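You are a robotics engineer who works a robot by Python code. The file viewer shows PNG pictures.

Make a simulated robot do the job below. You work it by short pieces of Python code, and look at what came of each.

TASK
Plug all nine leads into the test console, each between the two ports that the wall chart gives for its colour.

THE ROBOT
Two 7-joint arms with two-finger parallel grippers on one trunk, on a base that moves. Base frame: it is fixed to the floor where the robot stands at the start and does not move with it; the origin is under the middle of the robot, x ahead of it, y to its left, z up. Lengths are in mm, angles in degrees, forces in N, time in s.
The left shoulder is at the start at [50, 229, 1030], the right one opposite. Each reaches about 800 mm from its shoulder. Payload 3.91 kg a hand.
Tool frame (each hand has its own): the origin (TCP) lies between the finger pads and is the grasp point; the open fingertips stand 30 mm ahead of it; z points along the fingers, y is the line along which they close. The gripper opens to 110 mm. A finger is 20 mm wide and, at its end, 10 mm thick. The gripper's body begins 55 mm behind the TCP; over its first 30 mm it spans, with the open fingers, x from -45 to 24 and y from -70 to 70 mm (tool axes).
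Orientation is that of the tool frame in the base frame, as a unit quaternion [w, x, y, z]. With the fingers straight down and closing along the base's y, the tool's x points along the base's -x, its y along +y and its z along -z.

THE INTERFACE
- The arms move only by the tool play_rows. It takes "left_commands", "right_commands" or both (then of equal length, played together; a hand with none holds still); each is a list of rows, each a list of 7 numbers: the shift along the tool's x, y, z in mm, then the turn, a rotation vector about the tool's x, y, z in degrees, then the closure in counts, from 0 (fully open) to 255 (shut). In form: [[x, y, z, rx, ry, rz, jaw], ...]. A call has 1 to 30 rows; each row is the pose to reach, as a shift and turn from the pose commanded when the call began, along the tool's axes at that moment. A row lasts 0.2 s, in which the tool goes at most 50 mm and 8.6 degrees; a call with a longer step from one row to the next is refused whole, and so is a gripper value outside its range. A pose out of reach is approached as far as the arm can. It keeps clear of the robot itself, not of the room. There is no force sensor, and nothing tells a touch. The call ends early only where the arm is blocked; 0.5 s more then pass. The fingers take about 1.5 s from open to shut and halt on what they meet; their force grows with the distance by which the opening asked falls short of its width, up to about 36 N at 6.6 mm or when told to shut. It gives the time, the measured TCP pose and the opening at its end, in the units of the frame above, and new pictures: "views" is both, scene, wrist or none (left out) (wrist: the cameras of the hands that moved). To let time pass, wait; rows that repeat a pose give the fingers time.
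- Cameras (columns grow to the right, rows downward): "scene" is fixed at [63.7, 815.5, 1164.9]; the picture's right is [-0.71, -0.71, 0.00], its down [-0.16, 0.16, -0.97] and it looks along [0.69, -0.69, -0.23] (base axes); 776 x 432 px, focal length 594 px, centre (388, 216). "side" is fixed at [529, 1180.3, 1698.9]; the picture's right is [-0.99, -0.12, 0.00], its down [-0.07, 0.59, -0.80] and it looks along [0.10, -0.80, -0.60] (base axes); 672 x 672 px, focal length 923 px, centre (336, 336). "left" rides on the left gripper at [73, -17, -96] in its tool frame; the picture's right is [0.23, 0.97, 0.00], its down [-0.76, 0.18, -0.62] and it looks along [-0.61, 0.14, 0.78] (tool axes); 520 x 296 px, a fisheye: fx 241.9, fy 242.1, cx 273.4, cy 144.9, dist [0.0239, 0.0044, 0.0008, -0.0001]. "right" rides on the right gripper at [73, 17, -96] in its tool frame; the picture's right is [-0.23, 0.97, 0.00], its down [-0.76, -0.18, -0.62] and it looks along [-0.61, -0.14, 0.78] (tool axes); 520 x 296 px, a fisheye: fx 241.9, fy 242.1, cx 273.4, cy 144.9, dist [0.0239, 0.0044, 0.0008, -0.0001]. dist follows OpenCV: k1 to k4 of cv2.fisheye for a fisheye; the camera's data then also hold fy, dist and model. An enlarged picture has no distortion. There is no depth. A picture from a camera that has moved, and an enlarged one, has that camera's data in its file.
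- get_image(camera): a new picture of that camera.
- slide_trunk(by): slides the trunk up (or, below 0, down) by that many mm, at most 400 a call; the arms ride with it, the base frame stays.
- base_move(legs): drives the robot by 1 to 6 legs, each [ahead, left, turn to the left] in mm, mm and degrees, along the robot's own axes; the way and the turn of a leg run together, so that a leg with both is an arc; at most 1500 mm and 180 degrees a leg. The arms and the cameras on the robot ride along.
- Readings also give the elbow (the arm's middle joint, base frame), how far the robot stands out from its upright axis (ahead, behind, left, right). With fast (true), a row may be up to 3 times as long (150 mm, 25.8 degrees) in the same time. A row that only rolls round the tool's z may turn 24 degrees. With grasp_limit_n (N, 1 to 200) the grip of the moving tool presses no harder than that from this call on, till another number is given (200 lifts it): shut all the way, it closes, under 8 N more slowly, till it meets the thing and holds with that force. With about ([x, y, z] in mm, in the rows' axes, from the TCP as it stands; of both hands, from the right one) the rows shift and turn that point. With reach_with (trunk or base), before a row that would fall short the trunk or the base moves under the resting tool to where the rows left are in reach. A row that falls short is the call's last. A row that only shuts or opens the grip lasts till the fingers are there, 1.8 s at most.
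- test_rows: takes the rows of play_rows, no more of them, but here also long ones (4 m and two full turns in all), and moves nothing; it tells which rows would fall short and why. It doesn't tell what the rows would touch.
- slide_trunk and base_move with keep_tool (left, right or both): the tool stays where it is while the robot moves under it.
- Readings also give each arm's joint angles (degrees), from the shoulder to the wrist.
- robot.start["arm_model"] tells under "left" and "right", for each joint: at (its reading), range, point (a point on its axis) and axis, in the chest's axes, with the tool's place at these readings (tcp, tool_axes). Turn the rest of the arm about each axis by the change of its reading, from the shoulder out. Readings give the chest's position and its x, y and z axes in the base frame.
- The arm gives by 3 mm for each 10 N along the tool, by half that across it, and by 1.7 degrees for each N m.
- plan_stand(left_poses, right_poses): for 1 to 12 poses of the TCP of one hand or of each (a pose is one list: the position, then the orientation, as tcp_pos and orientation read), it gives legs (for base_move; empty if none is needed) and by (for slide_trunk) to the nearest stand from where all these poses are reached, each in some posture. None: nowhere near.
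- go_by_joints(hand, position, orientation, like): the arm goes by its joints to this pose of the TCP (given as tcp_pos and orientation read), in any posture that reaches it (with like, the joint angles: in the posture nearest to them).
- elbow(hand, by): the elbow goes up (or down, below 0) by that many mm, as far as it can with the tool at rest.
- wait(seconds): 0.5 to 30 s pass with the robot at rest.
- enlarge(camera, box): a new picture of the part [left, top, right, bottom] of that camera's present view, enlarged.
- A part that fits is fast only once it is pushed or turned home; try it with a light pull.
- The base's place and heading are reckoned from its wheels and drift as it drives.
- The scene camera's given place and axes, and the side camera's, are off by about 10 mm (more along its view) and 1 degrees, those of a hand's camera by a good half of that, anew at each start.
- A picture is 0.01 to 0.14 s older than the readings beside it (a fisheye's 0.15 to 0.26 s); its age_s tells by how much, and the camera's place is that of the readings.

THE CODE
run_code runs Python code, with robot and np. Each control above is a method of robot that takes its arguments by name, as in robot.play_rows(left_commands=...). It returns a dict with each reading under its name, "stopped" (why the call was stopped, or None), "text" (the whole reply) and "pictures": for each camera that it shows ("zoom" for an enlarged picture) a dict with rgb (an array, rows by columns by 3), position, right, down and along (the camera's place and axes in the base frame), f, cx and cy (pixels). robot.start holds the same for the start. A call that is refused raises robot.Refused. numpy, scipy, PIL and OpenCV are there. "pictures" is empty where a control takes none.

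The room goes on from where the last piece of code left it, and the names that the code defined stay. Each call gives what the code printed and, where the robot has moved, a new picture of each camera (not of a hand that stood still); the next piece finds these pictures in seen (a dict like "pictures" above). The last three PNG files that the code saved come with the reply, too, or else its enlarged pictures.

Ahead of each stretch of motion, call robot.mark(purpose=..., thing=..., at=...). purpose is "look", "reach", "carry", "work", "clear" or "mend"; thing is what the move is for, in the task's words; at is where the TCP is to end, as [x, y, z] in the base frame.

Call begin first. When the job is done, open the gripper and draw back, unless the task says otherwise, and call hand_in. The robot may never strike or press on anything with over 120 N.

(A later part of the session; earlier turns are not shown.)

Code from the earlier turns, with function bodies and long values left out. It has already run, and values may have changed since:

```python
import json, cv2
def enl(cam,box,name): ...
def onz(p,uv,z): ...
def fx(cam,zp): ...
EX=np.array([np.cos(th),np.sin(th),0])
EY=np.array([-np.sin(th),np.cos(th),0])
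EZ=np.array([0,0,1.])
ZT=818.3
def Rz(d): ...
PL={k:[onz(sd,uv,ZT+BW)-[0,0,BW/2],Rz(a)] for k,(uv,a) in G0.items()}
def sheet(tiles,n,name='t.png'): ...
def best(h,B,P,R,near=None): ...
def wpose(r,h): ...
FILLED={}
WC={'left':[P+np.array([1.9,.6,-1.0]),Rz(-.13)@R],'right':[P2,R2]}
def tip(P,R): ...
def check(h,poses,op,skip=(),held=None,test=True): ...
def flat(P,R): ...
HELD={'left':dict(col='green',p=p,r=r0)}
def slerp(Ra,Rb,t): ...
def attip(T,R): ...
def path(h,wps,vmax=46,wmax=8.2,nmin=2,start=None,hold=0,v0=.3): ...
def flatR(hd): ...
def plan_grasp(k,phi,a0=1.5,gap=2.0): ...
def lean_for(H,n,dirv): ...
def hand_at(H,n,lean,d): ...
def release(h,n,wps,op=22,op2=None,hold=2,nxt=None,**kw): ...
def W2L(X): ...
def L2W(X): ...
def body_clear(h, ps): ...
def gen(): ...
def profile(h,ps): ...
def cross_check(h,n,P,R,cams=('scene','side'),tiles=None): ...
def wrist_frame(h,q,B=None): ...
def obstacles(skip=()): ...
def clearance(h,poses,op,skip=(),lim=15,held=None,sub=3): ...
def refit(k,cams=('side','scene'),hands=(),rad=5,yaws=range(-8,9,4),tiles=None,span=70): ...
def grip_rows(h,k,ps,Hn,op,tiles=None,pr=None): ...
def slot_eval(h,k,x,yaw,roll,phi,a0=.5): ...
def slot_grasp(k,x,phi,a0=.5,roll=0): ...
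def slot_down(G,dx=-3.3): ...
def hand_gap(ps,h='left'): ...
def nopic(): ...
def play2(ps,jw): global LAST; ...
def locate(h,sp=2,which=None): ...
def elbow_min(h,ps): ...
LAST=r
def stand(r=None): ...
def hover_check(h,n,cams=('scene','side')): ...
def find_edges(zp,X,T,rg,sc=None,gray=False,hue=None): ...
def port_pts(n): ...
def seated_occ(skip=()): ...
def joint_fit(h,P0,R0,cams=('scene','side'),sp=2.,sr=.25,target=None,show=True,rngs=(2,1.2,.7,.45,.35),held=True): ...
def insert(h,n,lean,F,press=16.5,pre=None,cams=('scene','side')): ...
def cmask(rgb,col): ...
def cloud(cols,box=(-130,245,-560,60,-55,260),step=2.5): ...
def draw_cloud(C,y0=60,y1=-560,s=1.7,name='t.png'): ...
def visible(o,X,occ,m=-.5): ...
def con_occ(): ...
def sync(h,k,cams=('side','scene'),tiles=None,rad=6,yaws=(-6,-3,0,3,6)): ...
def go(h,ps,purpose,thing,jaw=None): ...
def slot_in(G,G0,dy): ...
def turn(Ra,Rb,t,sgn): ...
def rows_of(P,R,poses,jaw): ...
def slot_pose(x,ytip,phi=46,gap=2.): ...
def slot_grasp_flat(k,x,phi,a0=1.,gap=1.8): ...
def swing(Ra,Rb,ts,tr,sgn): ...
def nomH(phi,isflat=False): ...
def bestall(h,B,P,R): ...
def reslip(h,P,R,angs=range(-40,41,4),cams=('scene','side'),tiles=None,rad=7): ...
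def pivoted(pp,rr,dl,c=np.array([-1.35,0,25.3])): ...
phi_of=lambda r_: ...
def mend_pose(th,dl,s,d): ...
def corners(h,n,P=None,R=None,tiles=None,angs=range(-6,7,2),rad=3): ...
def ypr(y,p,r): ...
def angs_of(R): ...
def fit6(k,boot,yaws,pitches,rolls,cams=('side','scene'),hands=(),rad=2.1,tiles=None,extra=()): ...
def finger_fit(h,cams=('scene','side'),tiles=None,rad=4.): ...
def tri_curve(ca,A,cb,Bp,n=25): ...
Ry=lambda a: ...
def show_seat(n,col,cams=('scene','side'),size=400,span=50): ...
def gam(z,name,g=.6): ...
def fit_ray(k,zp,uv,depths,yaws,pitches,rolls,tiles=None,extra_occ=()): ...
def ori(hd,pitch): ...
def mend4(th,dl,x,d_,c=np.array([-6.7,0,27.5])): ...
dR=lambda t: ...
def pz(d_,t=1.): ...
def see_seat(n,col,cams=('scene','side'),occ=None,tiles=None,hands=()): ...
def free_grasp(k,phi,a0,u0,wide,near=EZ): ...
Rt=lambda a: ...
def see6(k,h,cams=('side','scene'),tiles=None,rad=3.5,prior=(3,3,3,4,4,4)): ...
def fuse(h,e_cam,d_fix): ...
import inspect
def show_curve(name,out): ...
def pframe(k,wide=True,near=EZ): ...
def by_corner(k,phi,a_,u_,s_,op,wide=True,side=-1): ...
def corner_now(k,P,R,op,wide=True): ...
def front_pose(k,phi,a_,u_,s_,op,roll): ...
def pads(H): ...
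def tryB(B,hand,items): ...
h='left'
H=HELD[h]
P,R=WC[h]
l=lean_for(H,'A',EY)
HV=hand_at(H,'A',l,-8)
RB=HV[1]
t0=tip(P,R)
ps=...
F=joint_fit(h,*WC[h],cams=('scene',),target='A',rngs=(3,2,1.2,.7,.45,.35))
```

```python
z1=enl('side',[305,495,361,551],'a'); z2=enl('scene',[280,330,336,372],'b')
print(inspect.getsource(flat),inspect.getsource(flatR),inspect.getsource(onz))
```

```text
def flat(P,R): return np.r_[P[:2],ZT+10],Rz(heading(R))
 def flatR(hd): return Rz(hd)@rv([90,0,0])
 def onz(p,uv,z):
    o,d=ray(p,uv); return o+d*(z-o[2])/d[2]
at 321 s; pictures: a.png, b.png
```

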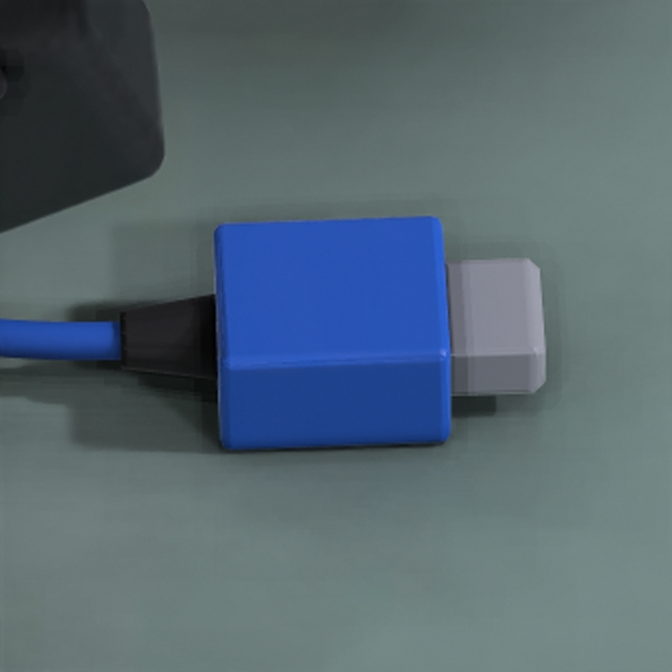

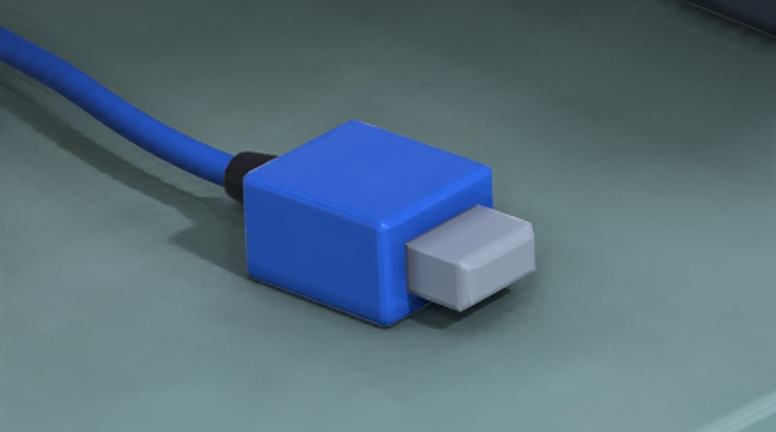

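```python
k='blue1'; X=onz(fx('side',z1),(332,285),ZT+14); PL[k]=[X-EZ*7,flatR(-172)]
tl=[]; refit(k,tiles=tl); sheet(tl,2,'a.png')
FILLED['A']='blue'; B0=stand()
for phi in(42,46,50,54):
    G,Hn=plan_grasp(k,phi,a0=2,gap=1.); S=hand_at(Hn,'2',lean_for(Hn,'2',-EX),10)
    print(phi,pads(Hn),bestall(h,B0,*G),'||',bestall(h,B0,*S),round(body_clear(h,[S])),clearance(h,[G],26,skip=(k,),lim=20),clearance(h,[S],20,lim=25))
```

```text
blue1 [632.88 396.08 825.42] [-47.21 117.33 -48.47] moved [-0.12  0.56  0.12] hd -172.2 zrow [ 0.03  1.   -0.04] score 0.87 rms 0.10 n 224
42 ('phi 42.0', [array([-5.1, -5.7]), array([9.1, 7.1])]) 23 [  85   40 -121   78  121  -91   33] | 23 [  85   40 -121   78  -59   91 -147] || 20 [  2  -1 -25 123 -19 -81  20] | 9 [ 102   21 -136  123 -155   72  -52] 91 {('finger', 'table'): (0.9, 0), ('finger', 'white2'): (16.6, 0)} {('finger', 'console'): (2.6, 0), ('finger', 'plug3'): (16.3, 0), ('finger', 'plugB'): (13.4, 0), ('finger', 'plugA'): (19.8, 0), ('rail', 'plugB'): (16.9, 0), ('rail', 'plugA'): (16.9, 0)}
46 ('phi 46.0', [array([-4.7, -5.7]), array([8.7, 8.1])]) 21 [  86   37 -125   73  126  -94   30] | 21 [  86   37 -125   73  -54   94 -150] || 21 [  6   1 -27 122 -15 -87  23] | 14 [ 101   24 -132  122 -150   70  -58] 102 {('finger', 'table'): (1.0, 0), ('finger', 'white2'): (15.3, 0)} {('finger', 'console'): (3.1, 0), ('finger', 'plug3'): (16.0, 0), ('finger', 'plugB'): (17.2, 0), ('finger', 'plugA'): (22.6, 0), ('rail', 'plugB'): (22.2, 0), ('rail', 'plugA'): (22.2, 0)}
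50 ('phi 50.0', [array([-4.2, -5.7]), array([8.2, 9. ])]) 18 [  86   33 -129   68  131  -96   26] | 18 [  86   33 -129   68  -49   96 -154] || 22 [ 41  33 -64 121  15 -92  68] | 19 [  97   28 -125  121 -145   70  -67] 112 {('finger', 'table'): (1.0, 0), ('finger', 'white2'): (14.0, 0), ('finger', 'white2n'): (19.7, 0)} {('finger', 'console'): (3.6, 0), ('finger', 'plug3'): (15.8, 0), ('finger', 'plugB'): (20.9, 0)}
54 ('phi 54.0', [array([-3.7, -5.7]), array([7.7, 9.9])]) 14 [  85   30 -132   63  135  -99   23] | 14 [  85   30 -132   63  -45   99 -157] || 24 [ 51  35 -72 120  25 -90  74] | 24 [  95   30 -121  120 -139   69  -73] 124 {('finger', 'table'): (1.0, 0), ('finger', 'white2'): (12.4, 0), ('finger', 'white2n'): (18.8, 0)} {('finger', 'console'): (4.1, 0), ('finger', 'plug3'): (15.8, 0), ('finger', 'plugB'): (24.5, 0)}
at 321 s; pictures: a.png
```

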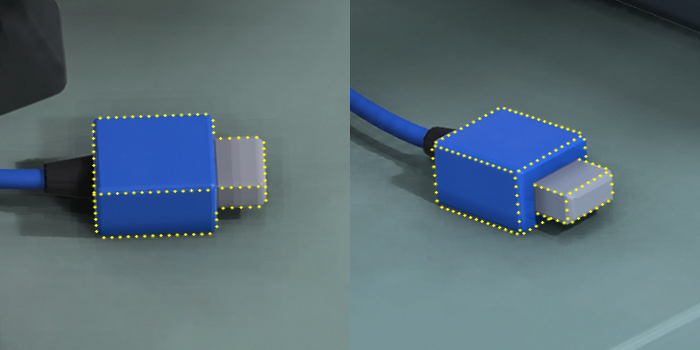

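```python
refit('white2',yaws=range(-16,17,4)); refit('white1')
G,Hn=plan_grasp(k,48,a0=3,gap=1.); P,R=WC[h]; t0=tip(P,R)
pre=(G[0]+EZ*22,G[1])
wps=[attip(t0-R[:,2]*30+EZ*5,R),attip(L2W([-22,62,48]),slerp(R,G[1],.35)),attip(L2W([-44,108,20]),slerp(R,G[1],.85)),pre]
ps=path(h,wps,hold=3); check(h,ps,26); profile(h,ps)
```

```text
white2 [674.76 447.25 828.32] [ -2.08 165.66 -45.57] moved [-4.02  1.5   0.1 ] hd 152.6 zrow [ 0. -0.  1.] score 0.85 rms 0.10 n 188
white1 [681.57 470.76 828.33] [  6.26 188.67 -45.56] moved [ 0.54 -0.11 -0.14] hd 167.3 zrow [0. 0. 1.] score 0.88 rms 0.11 n 206
23 rows; ik: min margin 16, max step 12, end [  86   38 -121   74  125  -99   32], none at []
  clear: {('finger', 'console'): (13.5, 0), ('finger', 'plugA'): (5.8, 0), ('finger', 'blue1'): (9.2, 19)}
  test: every row is in reach
38/188 37/193 35/191 33/188 32/186 31/185 31/185 33/187 34/190 36/193 33/195 32/195 30/194 26/194 24/194 23/194 19/194 19/193 18/193 18/193 18/193 18/193 18/193
at 321 s; pictures: scene, side, 1374_zoom.png, 1375_zoom.png, 1376_zoom.png
```

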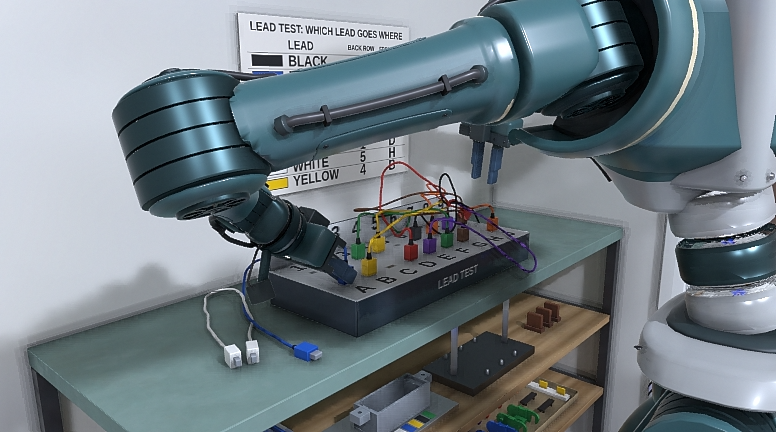

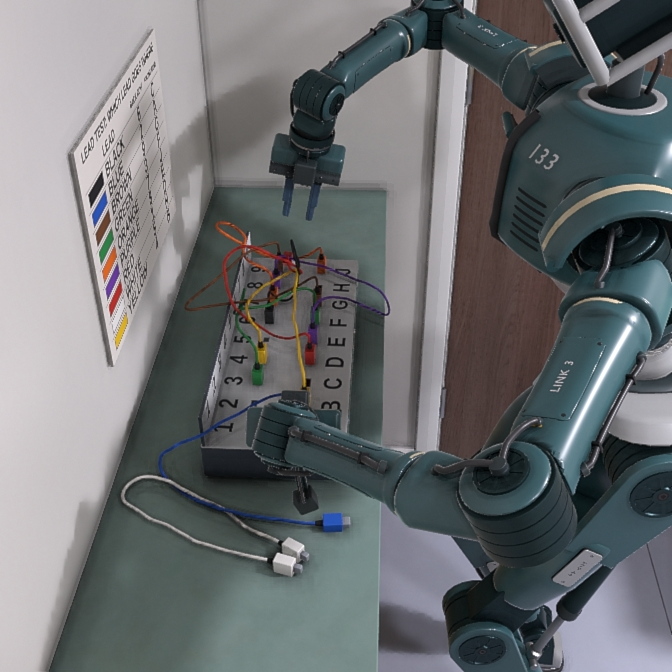

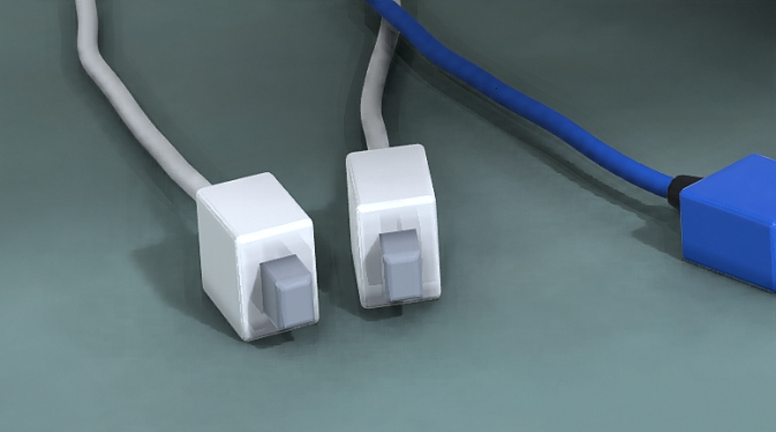

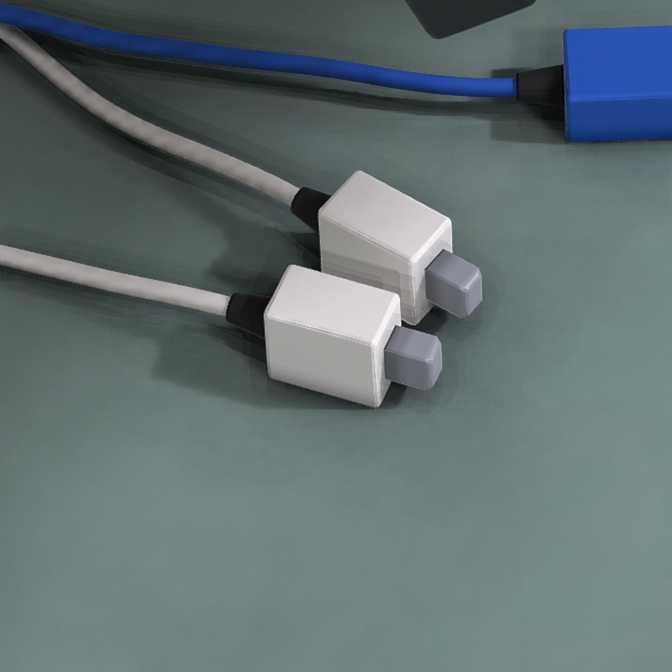

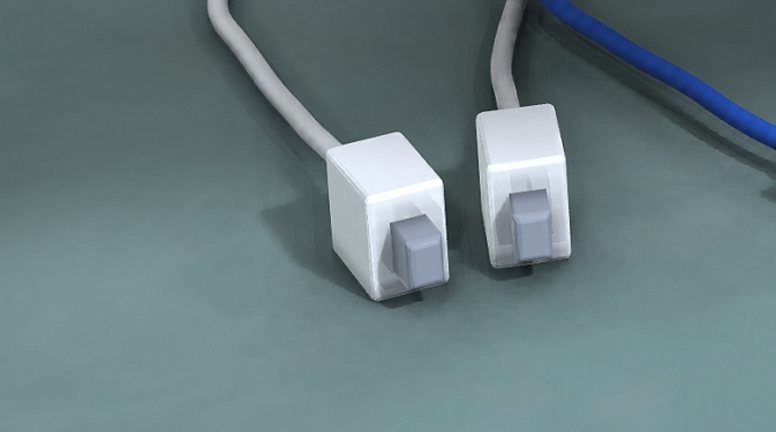

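```python
release(h,'A',wps,op=26,hold=3,nxt=('reach','blue lead',G[0]))
tl=[]
sync(h,k,tiles=tl)
d=finger_fit(h,tiles=tl,rad=2.5)
see_seat('A','blue',cams=('scene',),hands=(h,)); see_seat('B','yellow',cams=('scene',),hands=(h,))
sheet([cv2.resize(t,(400,400)) for t in tl],4,'a.png')
```

```text
t 321.6 read-cmd [ 0.92 -5.15  1.11] [ 0.29 -0.08 -0.06] open 25.9 q [ 64  65 -88 106 126 -46 -76] elb [ 442  616 1120] chest z 1183.4
t 326.3 read-cmd [ 0.09 -3.99  0.76] [ 0.04 -0.17  0.1 ] open 25.9 q [  79   40 -109   74  119 -104   35] elb [ 556  540 1127] chest z 1181.7
blue1 [632.93 396.07 825.43] [-47.15 117.32 -48.46] moved [ 0.05 -0.    0.02] hd -172.0 zrow [ 0.03  1.   -0.04] score 0.92 rms 0.10 n 182
blue1 seen-known [-0.64  0.74 -0.25] yaw 1.0 score 0.79 rms 0.11 n 57
fingers seen - cmd [-0.14 -0.68 -1.06] score 127.8 of 206
A blue nose [-0.33  0.49 -9.91] axis [-0.01  0.04 -1.  ] score 0.89 rms 0.12 n 152
Traceback (most recent call last):
  File "code243", line 5, in <module>
    see_seat('A','blue',cams=('scene',),hands=(h,)); see_seat('B','yellow',cams=('scene',),hands=(h,))
                                                     ~~~~~~~~^^^^^^^^^^^^^^^^^^^^^^^^^^^^^^^^^^^^^^^^^
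  File "code183", line 5, in see_seat
    sh=np.array([EZ*z+EX*a+EY*b for z in np.arange(-.5,8,.5) for a in(-1,-.5,0,.5,1) for b in (-.5,0,.5)]); s=score_shift(col,p0,r0,V,sh)
                                                                                                              ~~~~~~~~~~~^^^^^^^^^^^^^^^^
  File "code20", line 11, in score_shift
    o=zp['position']; sc=zp['f']/((P-o)@zp['along']); gx,gy=grads(zp,sc,blur); M=model_pts(col,P,R,o,2.5); X=P+M[:,:3]@R.T; vis=np.ones(len(M),bool)
      ~~^^^^^^^^^^^^
TypeError: 'NoneType' object is not subscriptable
at 326 s; pictures: scene, left, side, 1386_zoom.png, 1387_zoom.png, 1388_zoom.png
```

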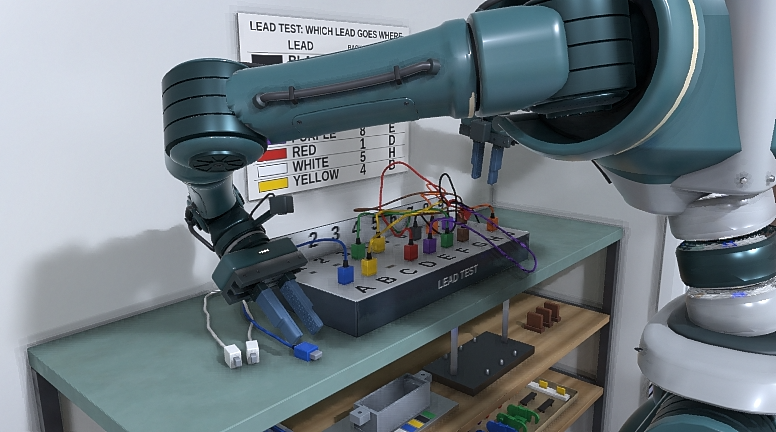

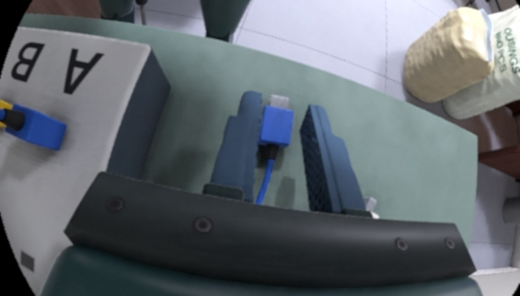

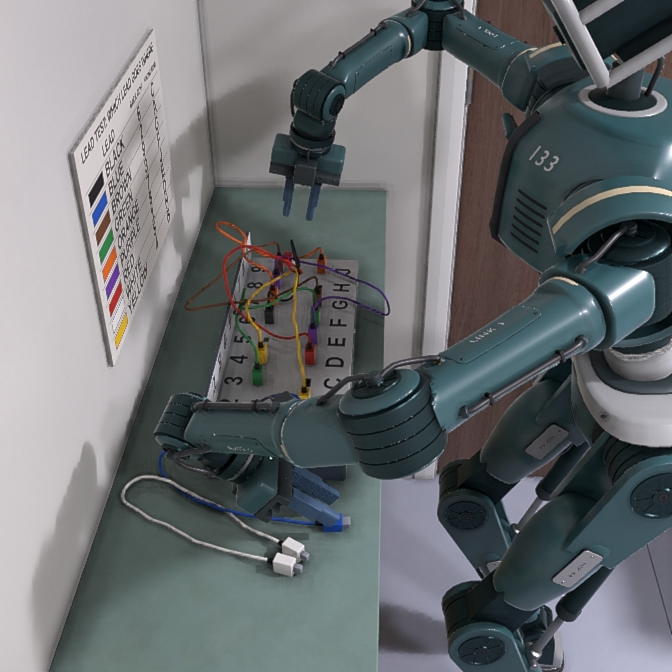

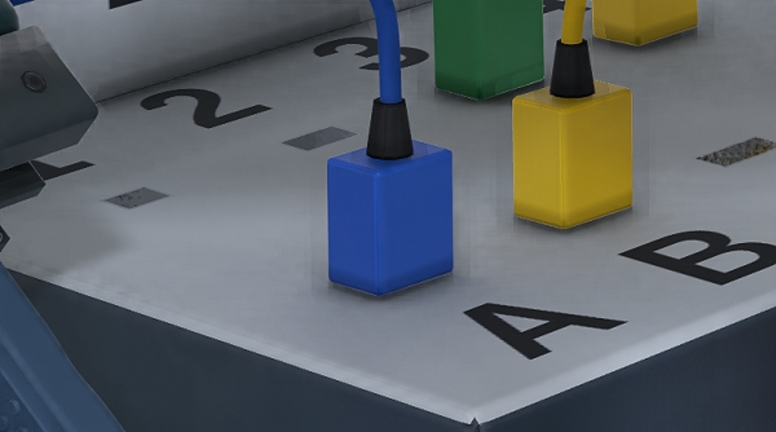

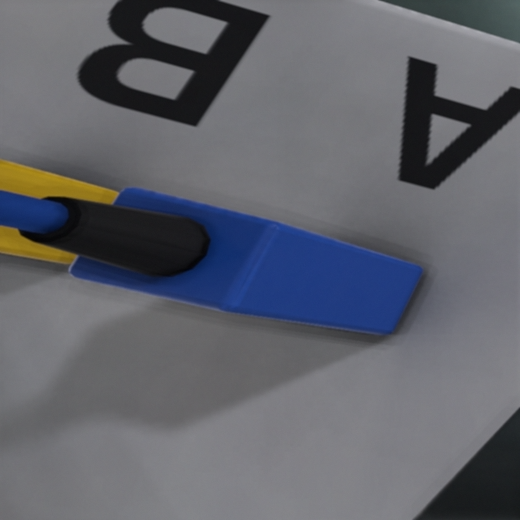

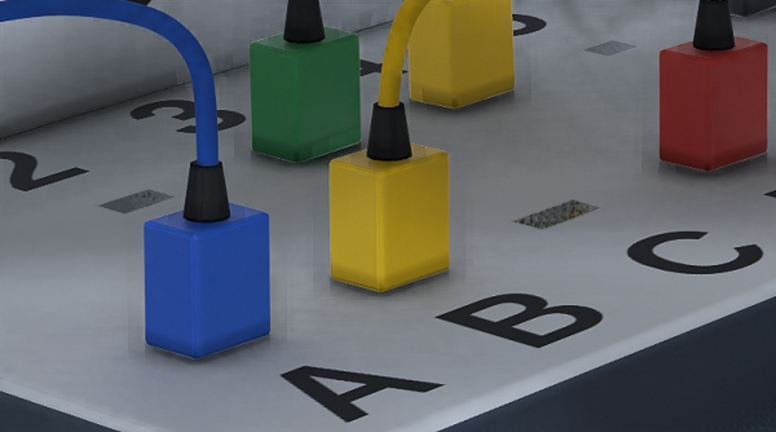

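```python
WC[h][0]=WC[h][0]+np.array([0,-.2,-.8])
G,Hn=plan_grasp(k,48,a0=2.8,gap=1.)
ps=path(h,[G],vmax=10); print(clearance(h,ps,26))
tl=[]; grip_rows(h,k,ps,Hn,26,tiles=tl); H=HELD[h]; print(pads(H)); print(finger_fit(h,rad=2.5)); sheet(tl,1,'a.png')
```

```text
{('finger', 'blue1'): (2.1, 2), ('finger', 'table'): (1.0, 5), ('finger', 'blue1n'): (8.7, 5)}
t 328.1 read-cmd [-0.64 -2.    1.18] [-0.    0.01 -0.01] open 18.6 q [  77   38 -111   71  118 -101   33] elb [ 559  530 1118] chest z 1183.4
in hand: off [ 0.3  -0.54  0.02] [-0.02 -0.22 -0.68] sd [0.15 0.37 0.11 0.29 0.24 0.59] rms 0.12 n 39
('phi 48.7', [array([-3.9, -5.2]), array([8.8, 9.2])])
fingers seen - cmd [0.38 0.79 0.4 ] score 106.8 of 195
[0.38 0.79 0.4 ]
at 328 s; pictures: scene, left, side, a.png
```

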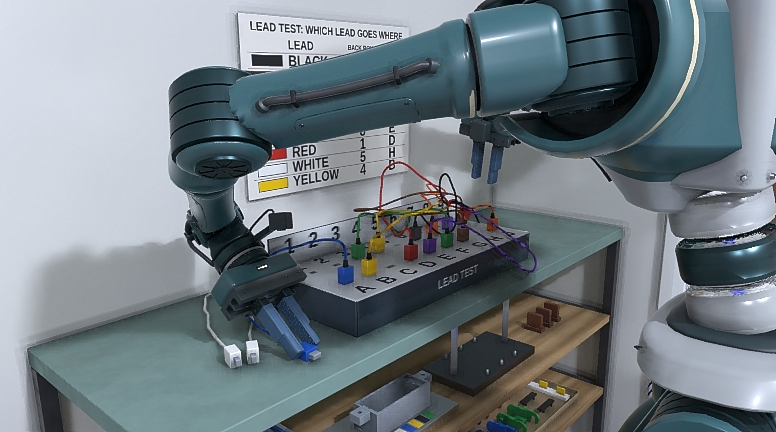

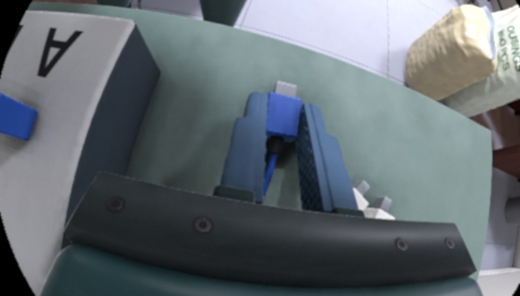

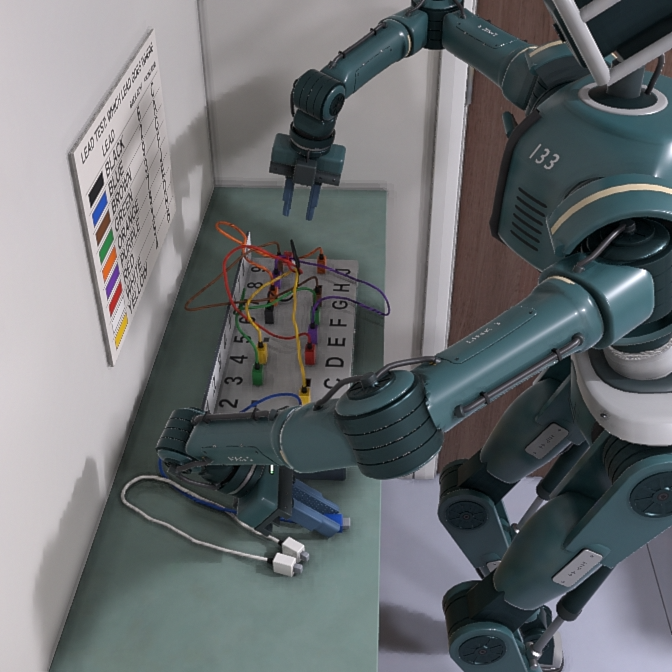

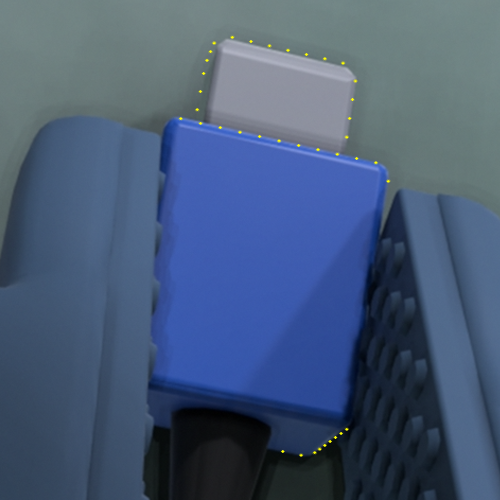

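```python
WC[h][0]=WC[h][0]+np.array([.3,.6,.3])
P,R=WC[h]; l=lean_for(H,'2',-EX); HV=hand_at(H,'2',l,-8); RB=HV[1]; t0=tip(P,R)
wps=[attip(t0+EZ*30+EX*4,R),attip(L2W([0,100,55]),slerp(R,RB,.25)),attip(L2W([80,45,108]),slerp(R,RB,.7)),attip(L2W([112,-25,104]),slerp(R,RB,.95)),attip(L2W([88,-50,72]),RB),attip(tip(*HV)+EZ*14+EX*1,RB),HV]
ps=path(h,wps,hold=3); check(h,ps,19,held=(H['p'],H['r'])); profile(h,ps); print(hand_gap(ps))
```

```text
20 rows; ik: min margin 11, max step 12, end [  93   32 -117  123   34  -74  107], none at []
  clear: {('finger', 'table'): (14.6, 0), ('plug', 'table'): (13.0, 0), ('plug', 'console'): (8.0, 16)}
  test: every row is in reach
18/197 16/203 20/214 23/224 25/215 29/207 31/199 35/193 37/187 34/183 31/181 28/180 26/160 22/129 20/113 20/111 21/111 21/111 21/111 21/111
256.0247275967645
at 328 s; pictures: scene, side
```

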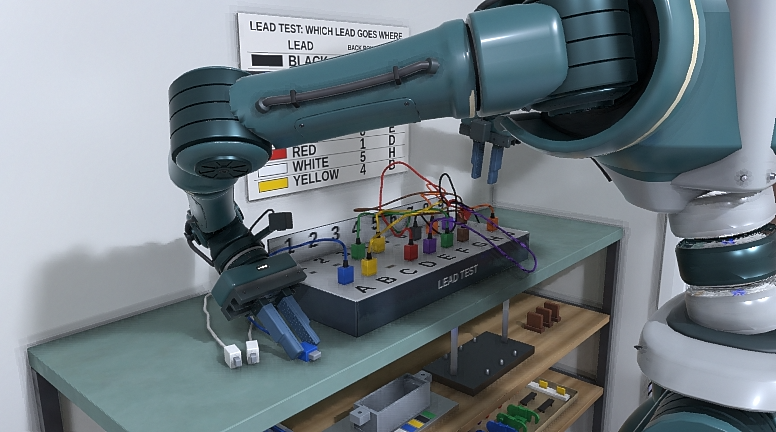

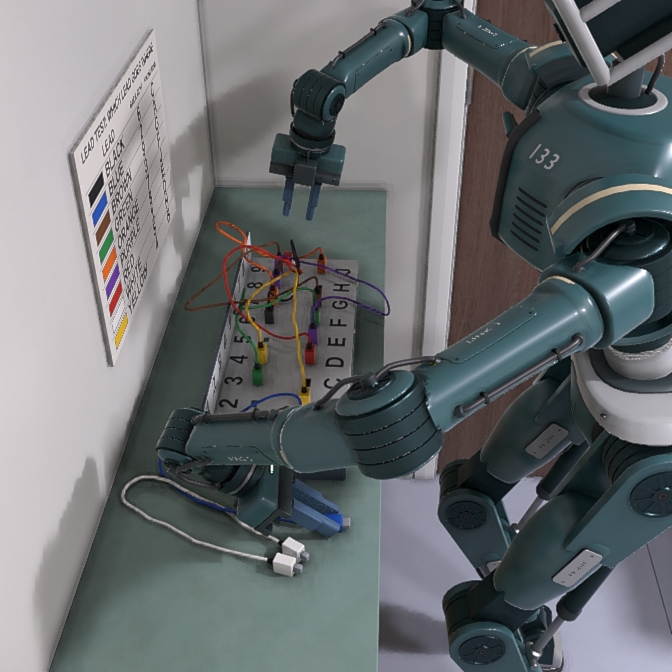

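```python
go(h,ps,'carry','blue lead')
z2=enl('scene',[200,190,420,370],'b'); gam(z2,'b',.7)
F=joint_fit(h,*WC[h],cams=('scene',),target='2',rngs=(3,2,1.2,.7,.45,.35))
```

```text
t 332.2 read-cmd [-1.2  -3.84  1.12] [ 0.1  -0.09 -0.25] open 18.6 q [  88   34 -112  123   33  -78  104] elb [ 585  510 1166] chest z 1183.8
blobs 125 0.01 edges 3:4/0.12 4:4/0.17 6:3/0.18 A:4/0.15 B:3/0.16 hand:41/0.12 scene:38/0.14
hand-cmd [-2.18 -0.92  0.33] [ 0.05 -0.04 -0.28] slip [ 0.15 -0.52  0.06 -0.05 -0.15 -0.65]
NOSE [-1.42 -0.73  8.19] sd [0.14 0.08 0.07]
at 332 s; pictures: scene, left, side, b.png, t.png
```

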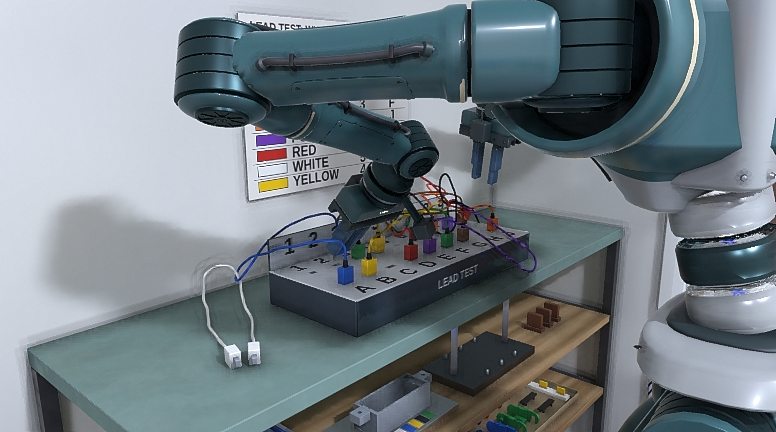

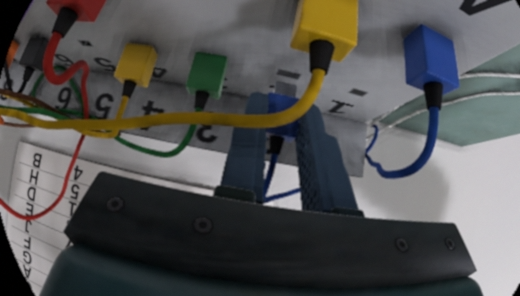

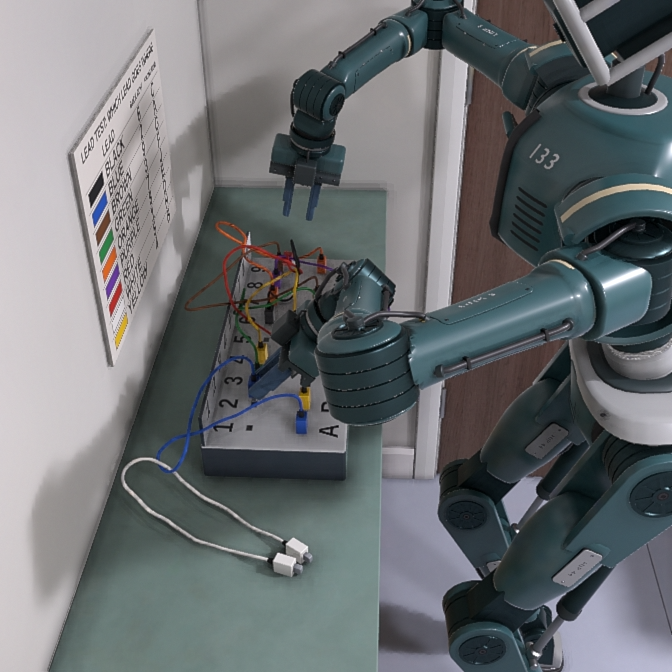

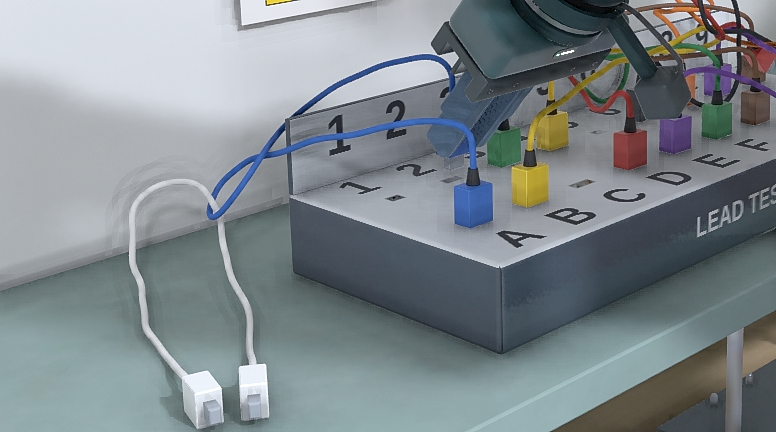

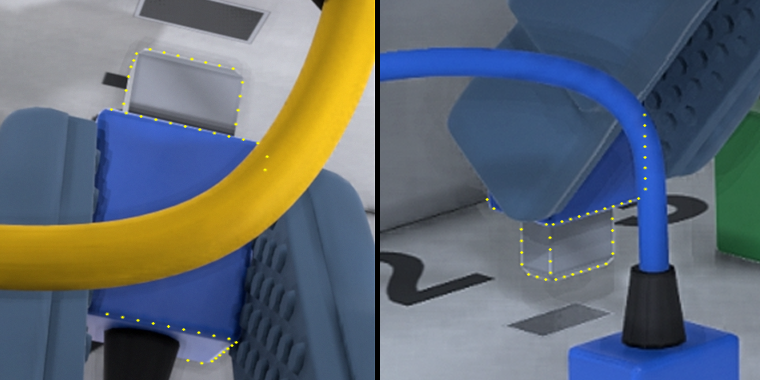

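```python
F2=insert(h,'2',l,F,cams=('scene',)); print(pads(HELD[h]))
```

```text
t 335.7 read-cmd [ 0.26 -2.99 -2.05] [-0.04  0.23  0.3 ] open 18.6 q [  86   33 -113  121   31  -76  104] elb [ 585  504 1158] chest z 1185.4
blobs 1 0.01 edges 3:4/0.12 4:3/0.16 5:10/0.14 6:1/0.19 A:4/0.14 B:4/0.13 C:9/0.12 D:4/0.13 hand:12/0.10 scene:4/0.05
hand-cmd [-0.    0.06 -2.05] [-0.18  0.02 -0.01] slip [ 0.    0.44 -0.07  0.01  0.   -0.04]
NOSE [ -0.45  -0.15 -10.07] sd [0.25 0.14 0.12]
SEATED, HOLDS
('phi 49.3', [array([-4. , -4.7]), array([8.6, 9.8])])
at 336 s; pictures: scene, left, side, t.png
```

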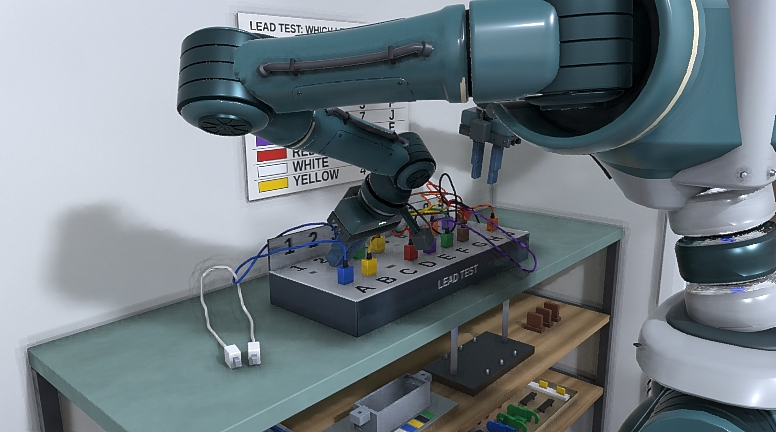

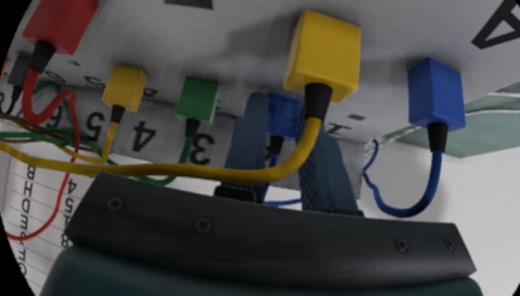

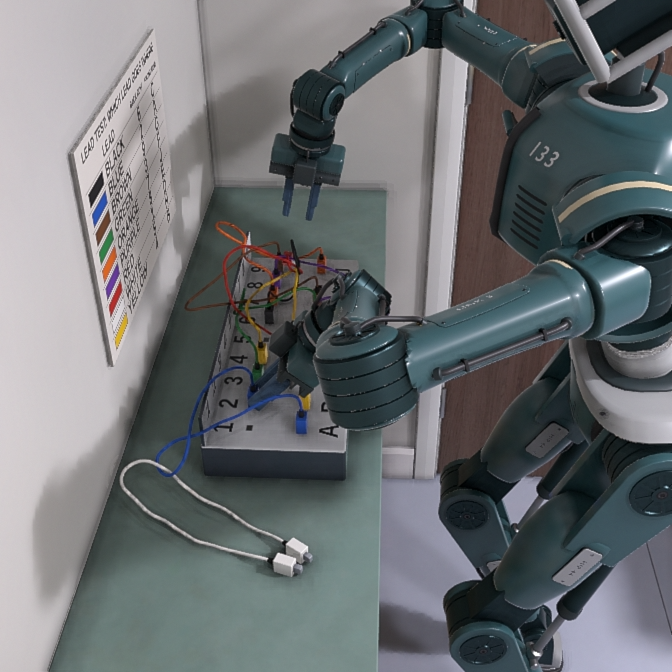

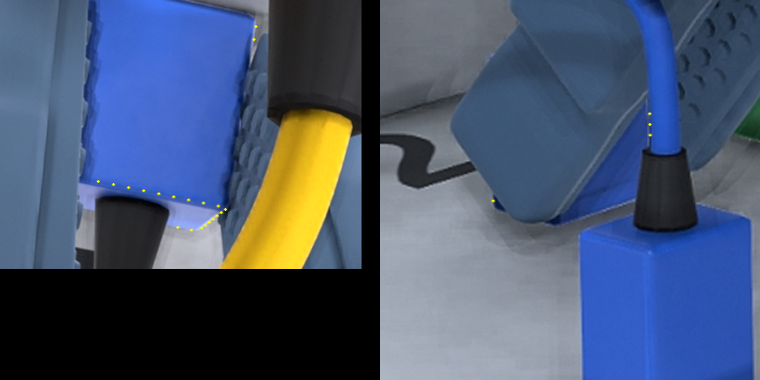

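```python
FILLED['2']='blue'
refit('white2',yaws=range(-16,17,4)); refit('white1')
G,Hn=plan_grasp('white1',40,a0=1.5,gap=1.5); P,R=WC[h]; t0=tip(P,R)
Rp=slerp(R,G[1],.9)
wps=[attip(t0-R[:,2]*30+EZ*4,R),attip(L2W([42,-40,88]),slerp(R,Rp,.1)),attip(L2W([25,60,105]),slerp(R,Rp,.5)),attip(L2W([-5,235,60]),Rp)]
ps=path(h,wps,hold=1); check(h,ps,27); profile(h,ps)
Hr=free_grasp('red1',48,2,-2,False)[1]; S=hand_at(Hr,'1',lean_for(Hr,'1',-EY),10)
print(W2L(ps[-1][0]-190*Rp[:,2]),W2L(ps[-1][0]+Rp@[73,-17,-96]),best(h,stand(),*ps[-1]))
```

```text
white2 [670.08 447.73 828.29] [ -6.71 166.44 -45.6 ] moved [-4.67  0.48 -0.03] hd 148.6 zrow [0. 0. 1.] score 0.86 rms 0.11 n 197
white1 [681.28 470.94 828.3 ] [  5.98 188.87 -45.59] moved [-0.3   0.19 -0.03] hd 165.5 zrow [0. 0. 1.] score 0.84 rms 0.10 n 205
15 rows; ik: min margin 8, max step 15, end [  95   54 -109   83  100 -107   12], none at []
  clear: {('finger', 'console'): (13.9, 0), ('finger', 'plug2'): (3.2, 0)}
  test: every row is in reach
20/102 16/91 15/103 17/119 20/125 24/134 28/149 31/169 27/194 23/222 21/253 17/274 16/285 15/288 15/288
[106.28 197.92 246.12] [ -5.54 214.4  205.15] (np.float64(15.833009844837349), array([ 106.2 ,   50.43, -127.28,   83.31,  108.39,  -99.17,    9.61]), array([ 516.35,  576.03, 1231.66]))
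at 336 s; pictures: scene, side, 1428_zoom.png, 1429_zoom.png, 1430_zoom.png
```

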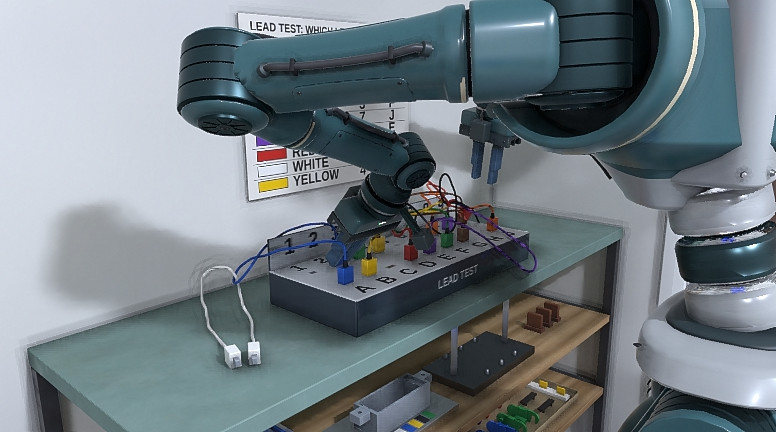

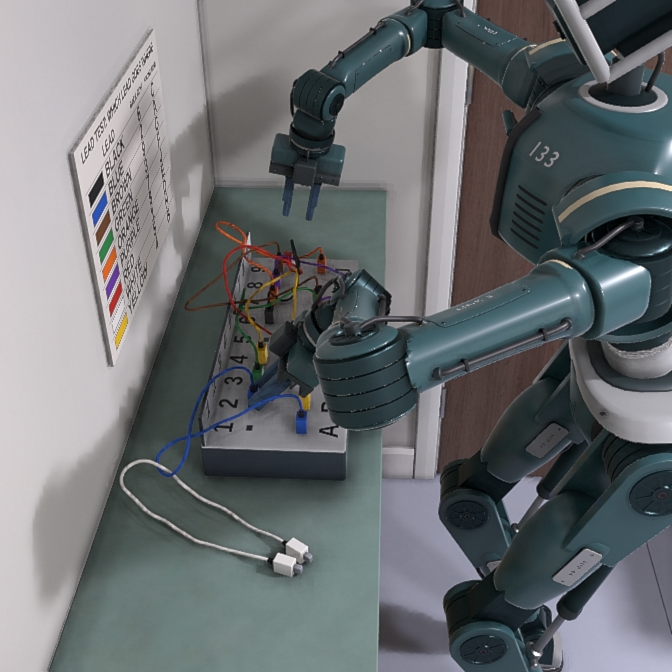

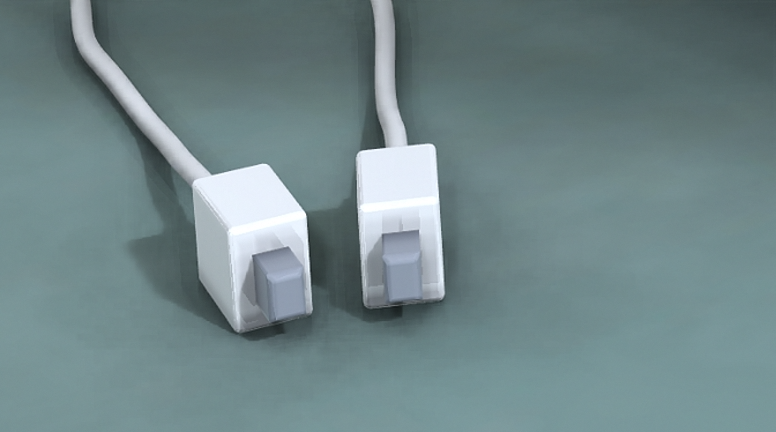

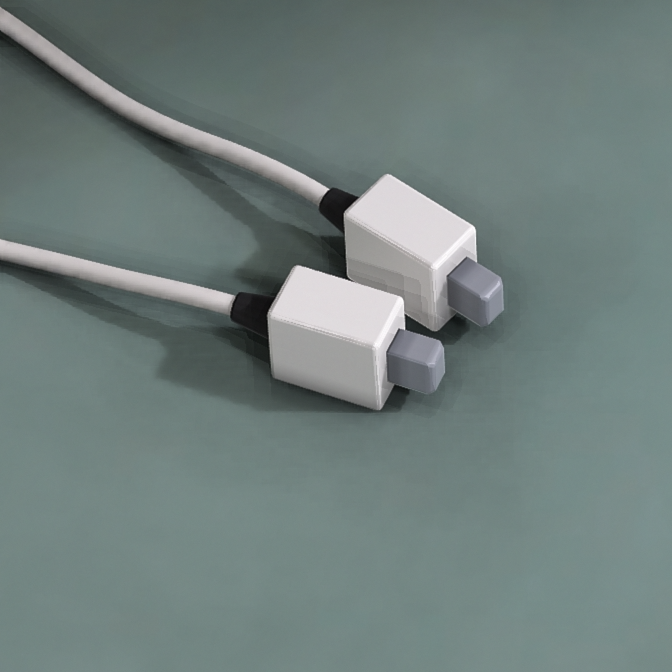

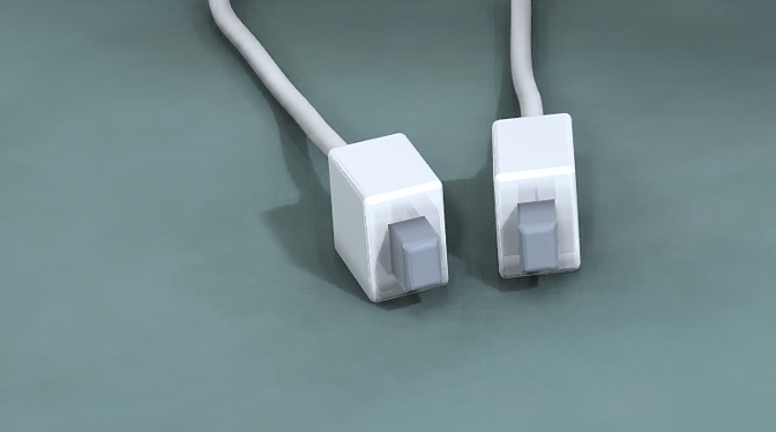

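```python
Rp=slerp(R,G[1],.75)
wps=[attip(t0-R[:,2]*30+EZ*4,R),attip(L2W([46,-40,88]),slerp(R,Rp,.15)),attip(L2W([28,60,105]),slerp(R,Rp,.55)),attip(L2W([-5,235,55]),Rp)]
check(h,path(h,wps),27,test=False)
release(h,'2',wps,op=27,hold=1)
see_seat('2','blue',cams=('scene',))
z2=enl('scene',[240,190,420,310],'b'); gam(z2,'b',.7)
```

```text
13 rows; ik: min margin 16, max step 15, end [  96   62 -106   94   95  -98   17], none at []
  clear: {('finger', 'console'): (13.6, 0), ('finger', 'plug2'): (3.2, 0)}
t 339.6 read-cmd [-0.3  -3.09  1.1 ] [-0.34 -0.14  0.01] open 26.9 q [  97   62 -109   94   96  -97   17] elb [ 469  610 1200] chest z 1187.9
2 blue nose [ -1.07   0.25 -10.12] axis [-0.03  0.02 -1.  ] score 0.76 rms 0.11 n 77
at 340 s; pictures: scene, left, side, b.png
```

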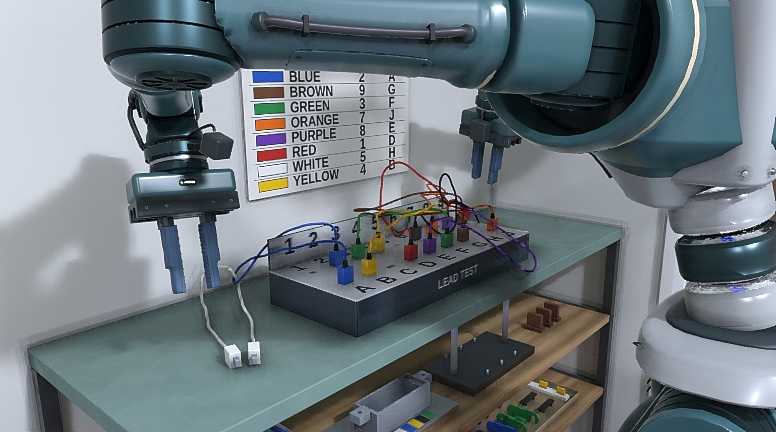

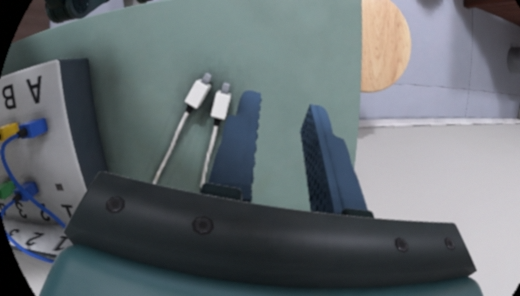

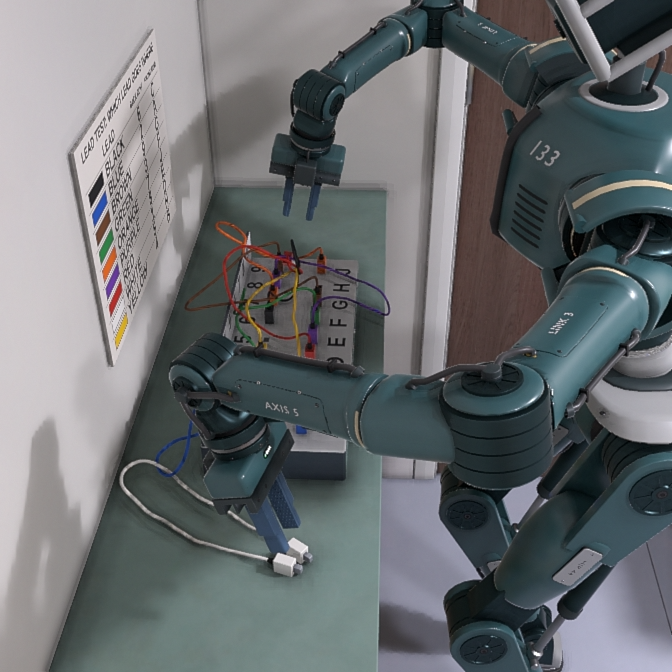

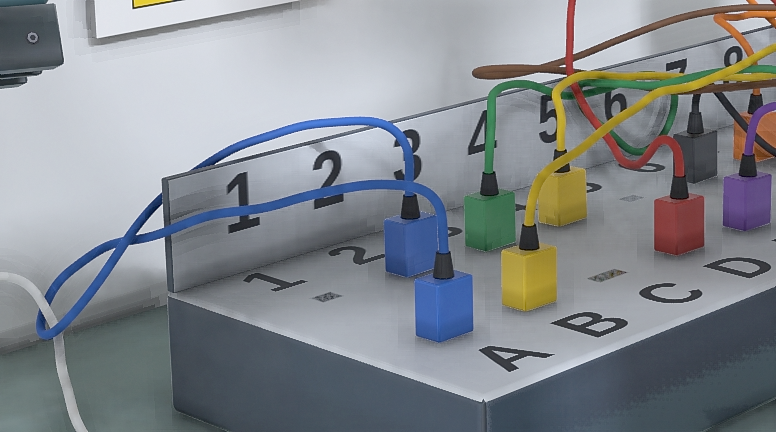

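```python
h='right'; k='red1'
P,R=wpose(LAST,h); print(P-WC[h][0])
Fh=joint_fit(h,WC[h][0]+np.array([0,0,P[2]-WC[h][0][2]-1.2]),WC[h][1],held=False,show=False,rngs=(3,2,1.2,.7,.45,.35))
WC[h]=[Fh['P'],Fh['R']]
print(finger_fit(h,rad=2.5))
z1=enl('side',[268,232,324,288],'a'); gam(z1,'a',.6)
z2=enl('scene',[440,185,500,245],'b'); gam(z2,'b',.55)
z3=enl('right',[230,70,330,170],'c'); gam(z3,'c',.55)
```

```text
[-1.95 -4.64  0.5 ]
blobs  0.00 edges 7:2/0.14 8:3/0.15 9:4/0.12 G:3/0.15 H:10/0.14 J:5/0.07
hand-cmd [-1.86 -3.84  2.24] [ 0.08  0.13 -0.25] slip 
fingers seen - cmd [ 0.16  0.65 -1.81] score 123.7 of 210
[ 0.16  0.65 -1.81]
at 340 s; pictures: a.png, b.png, c.png
```

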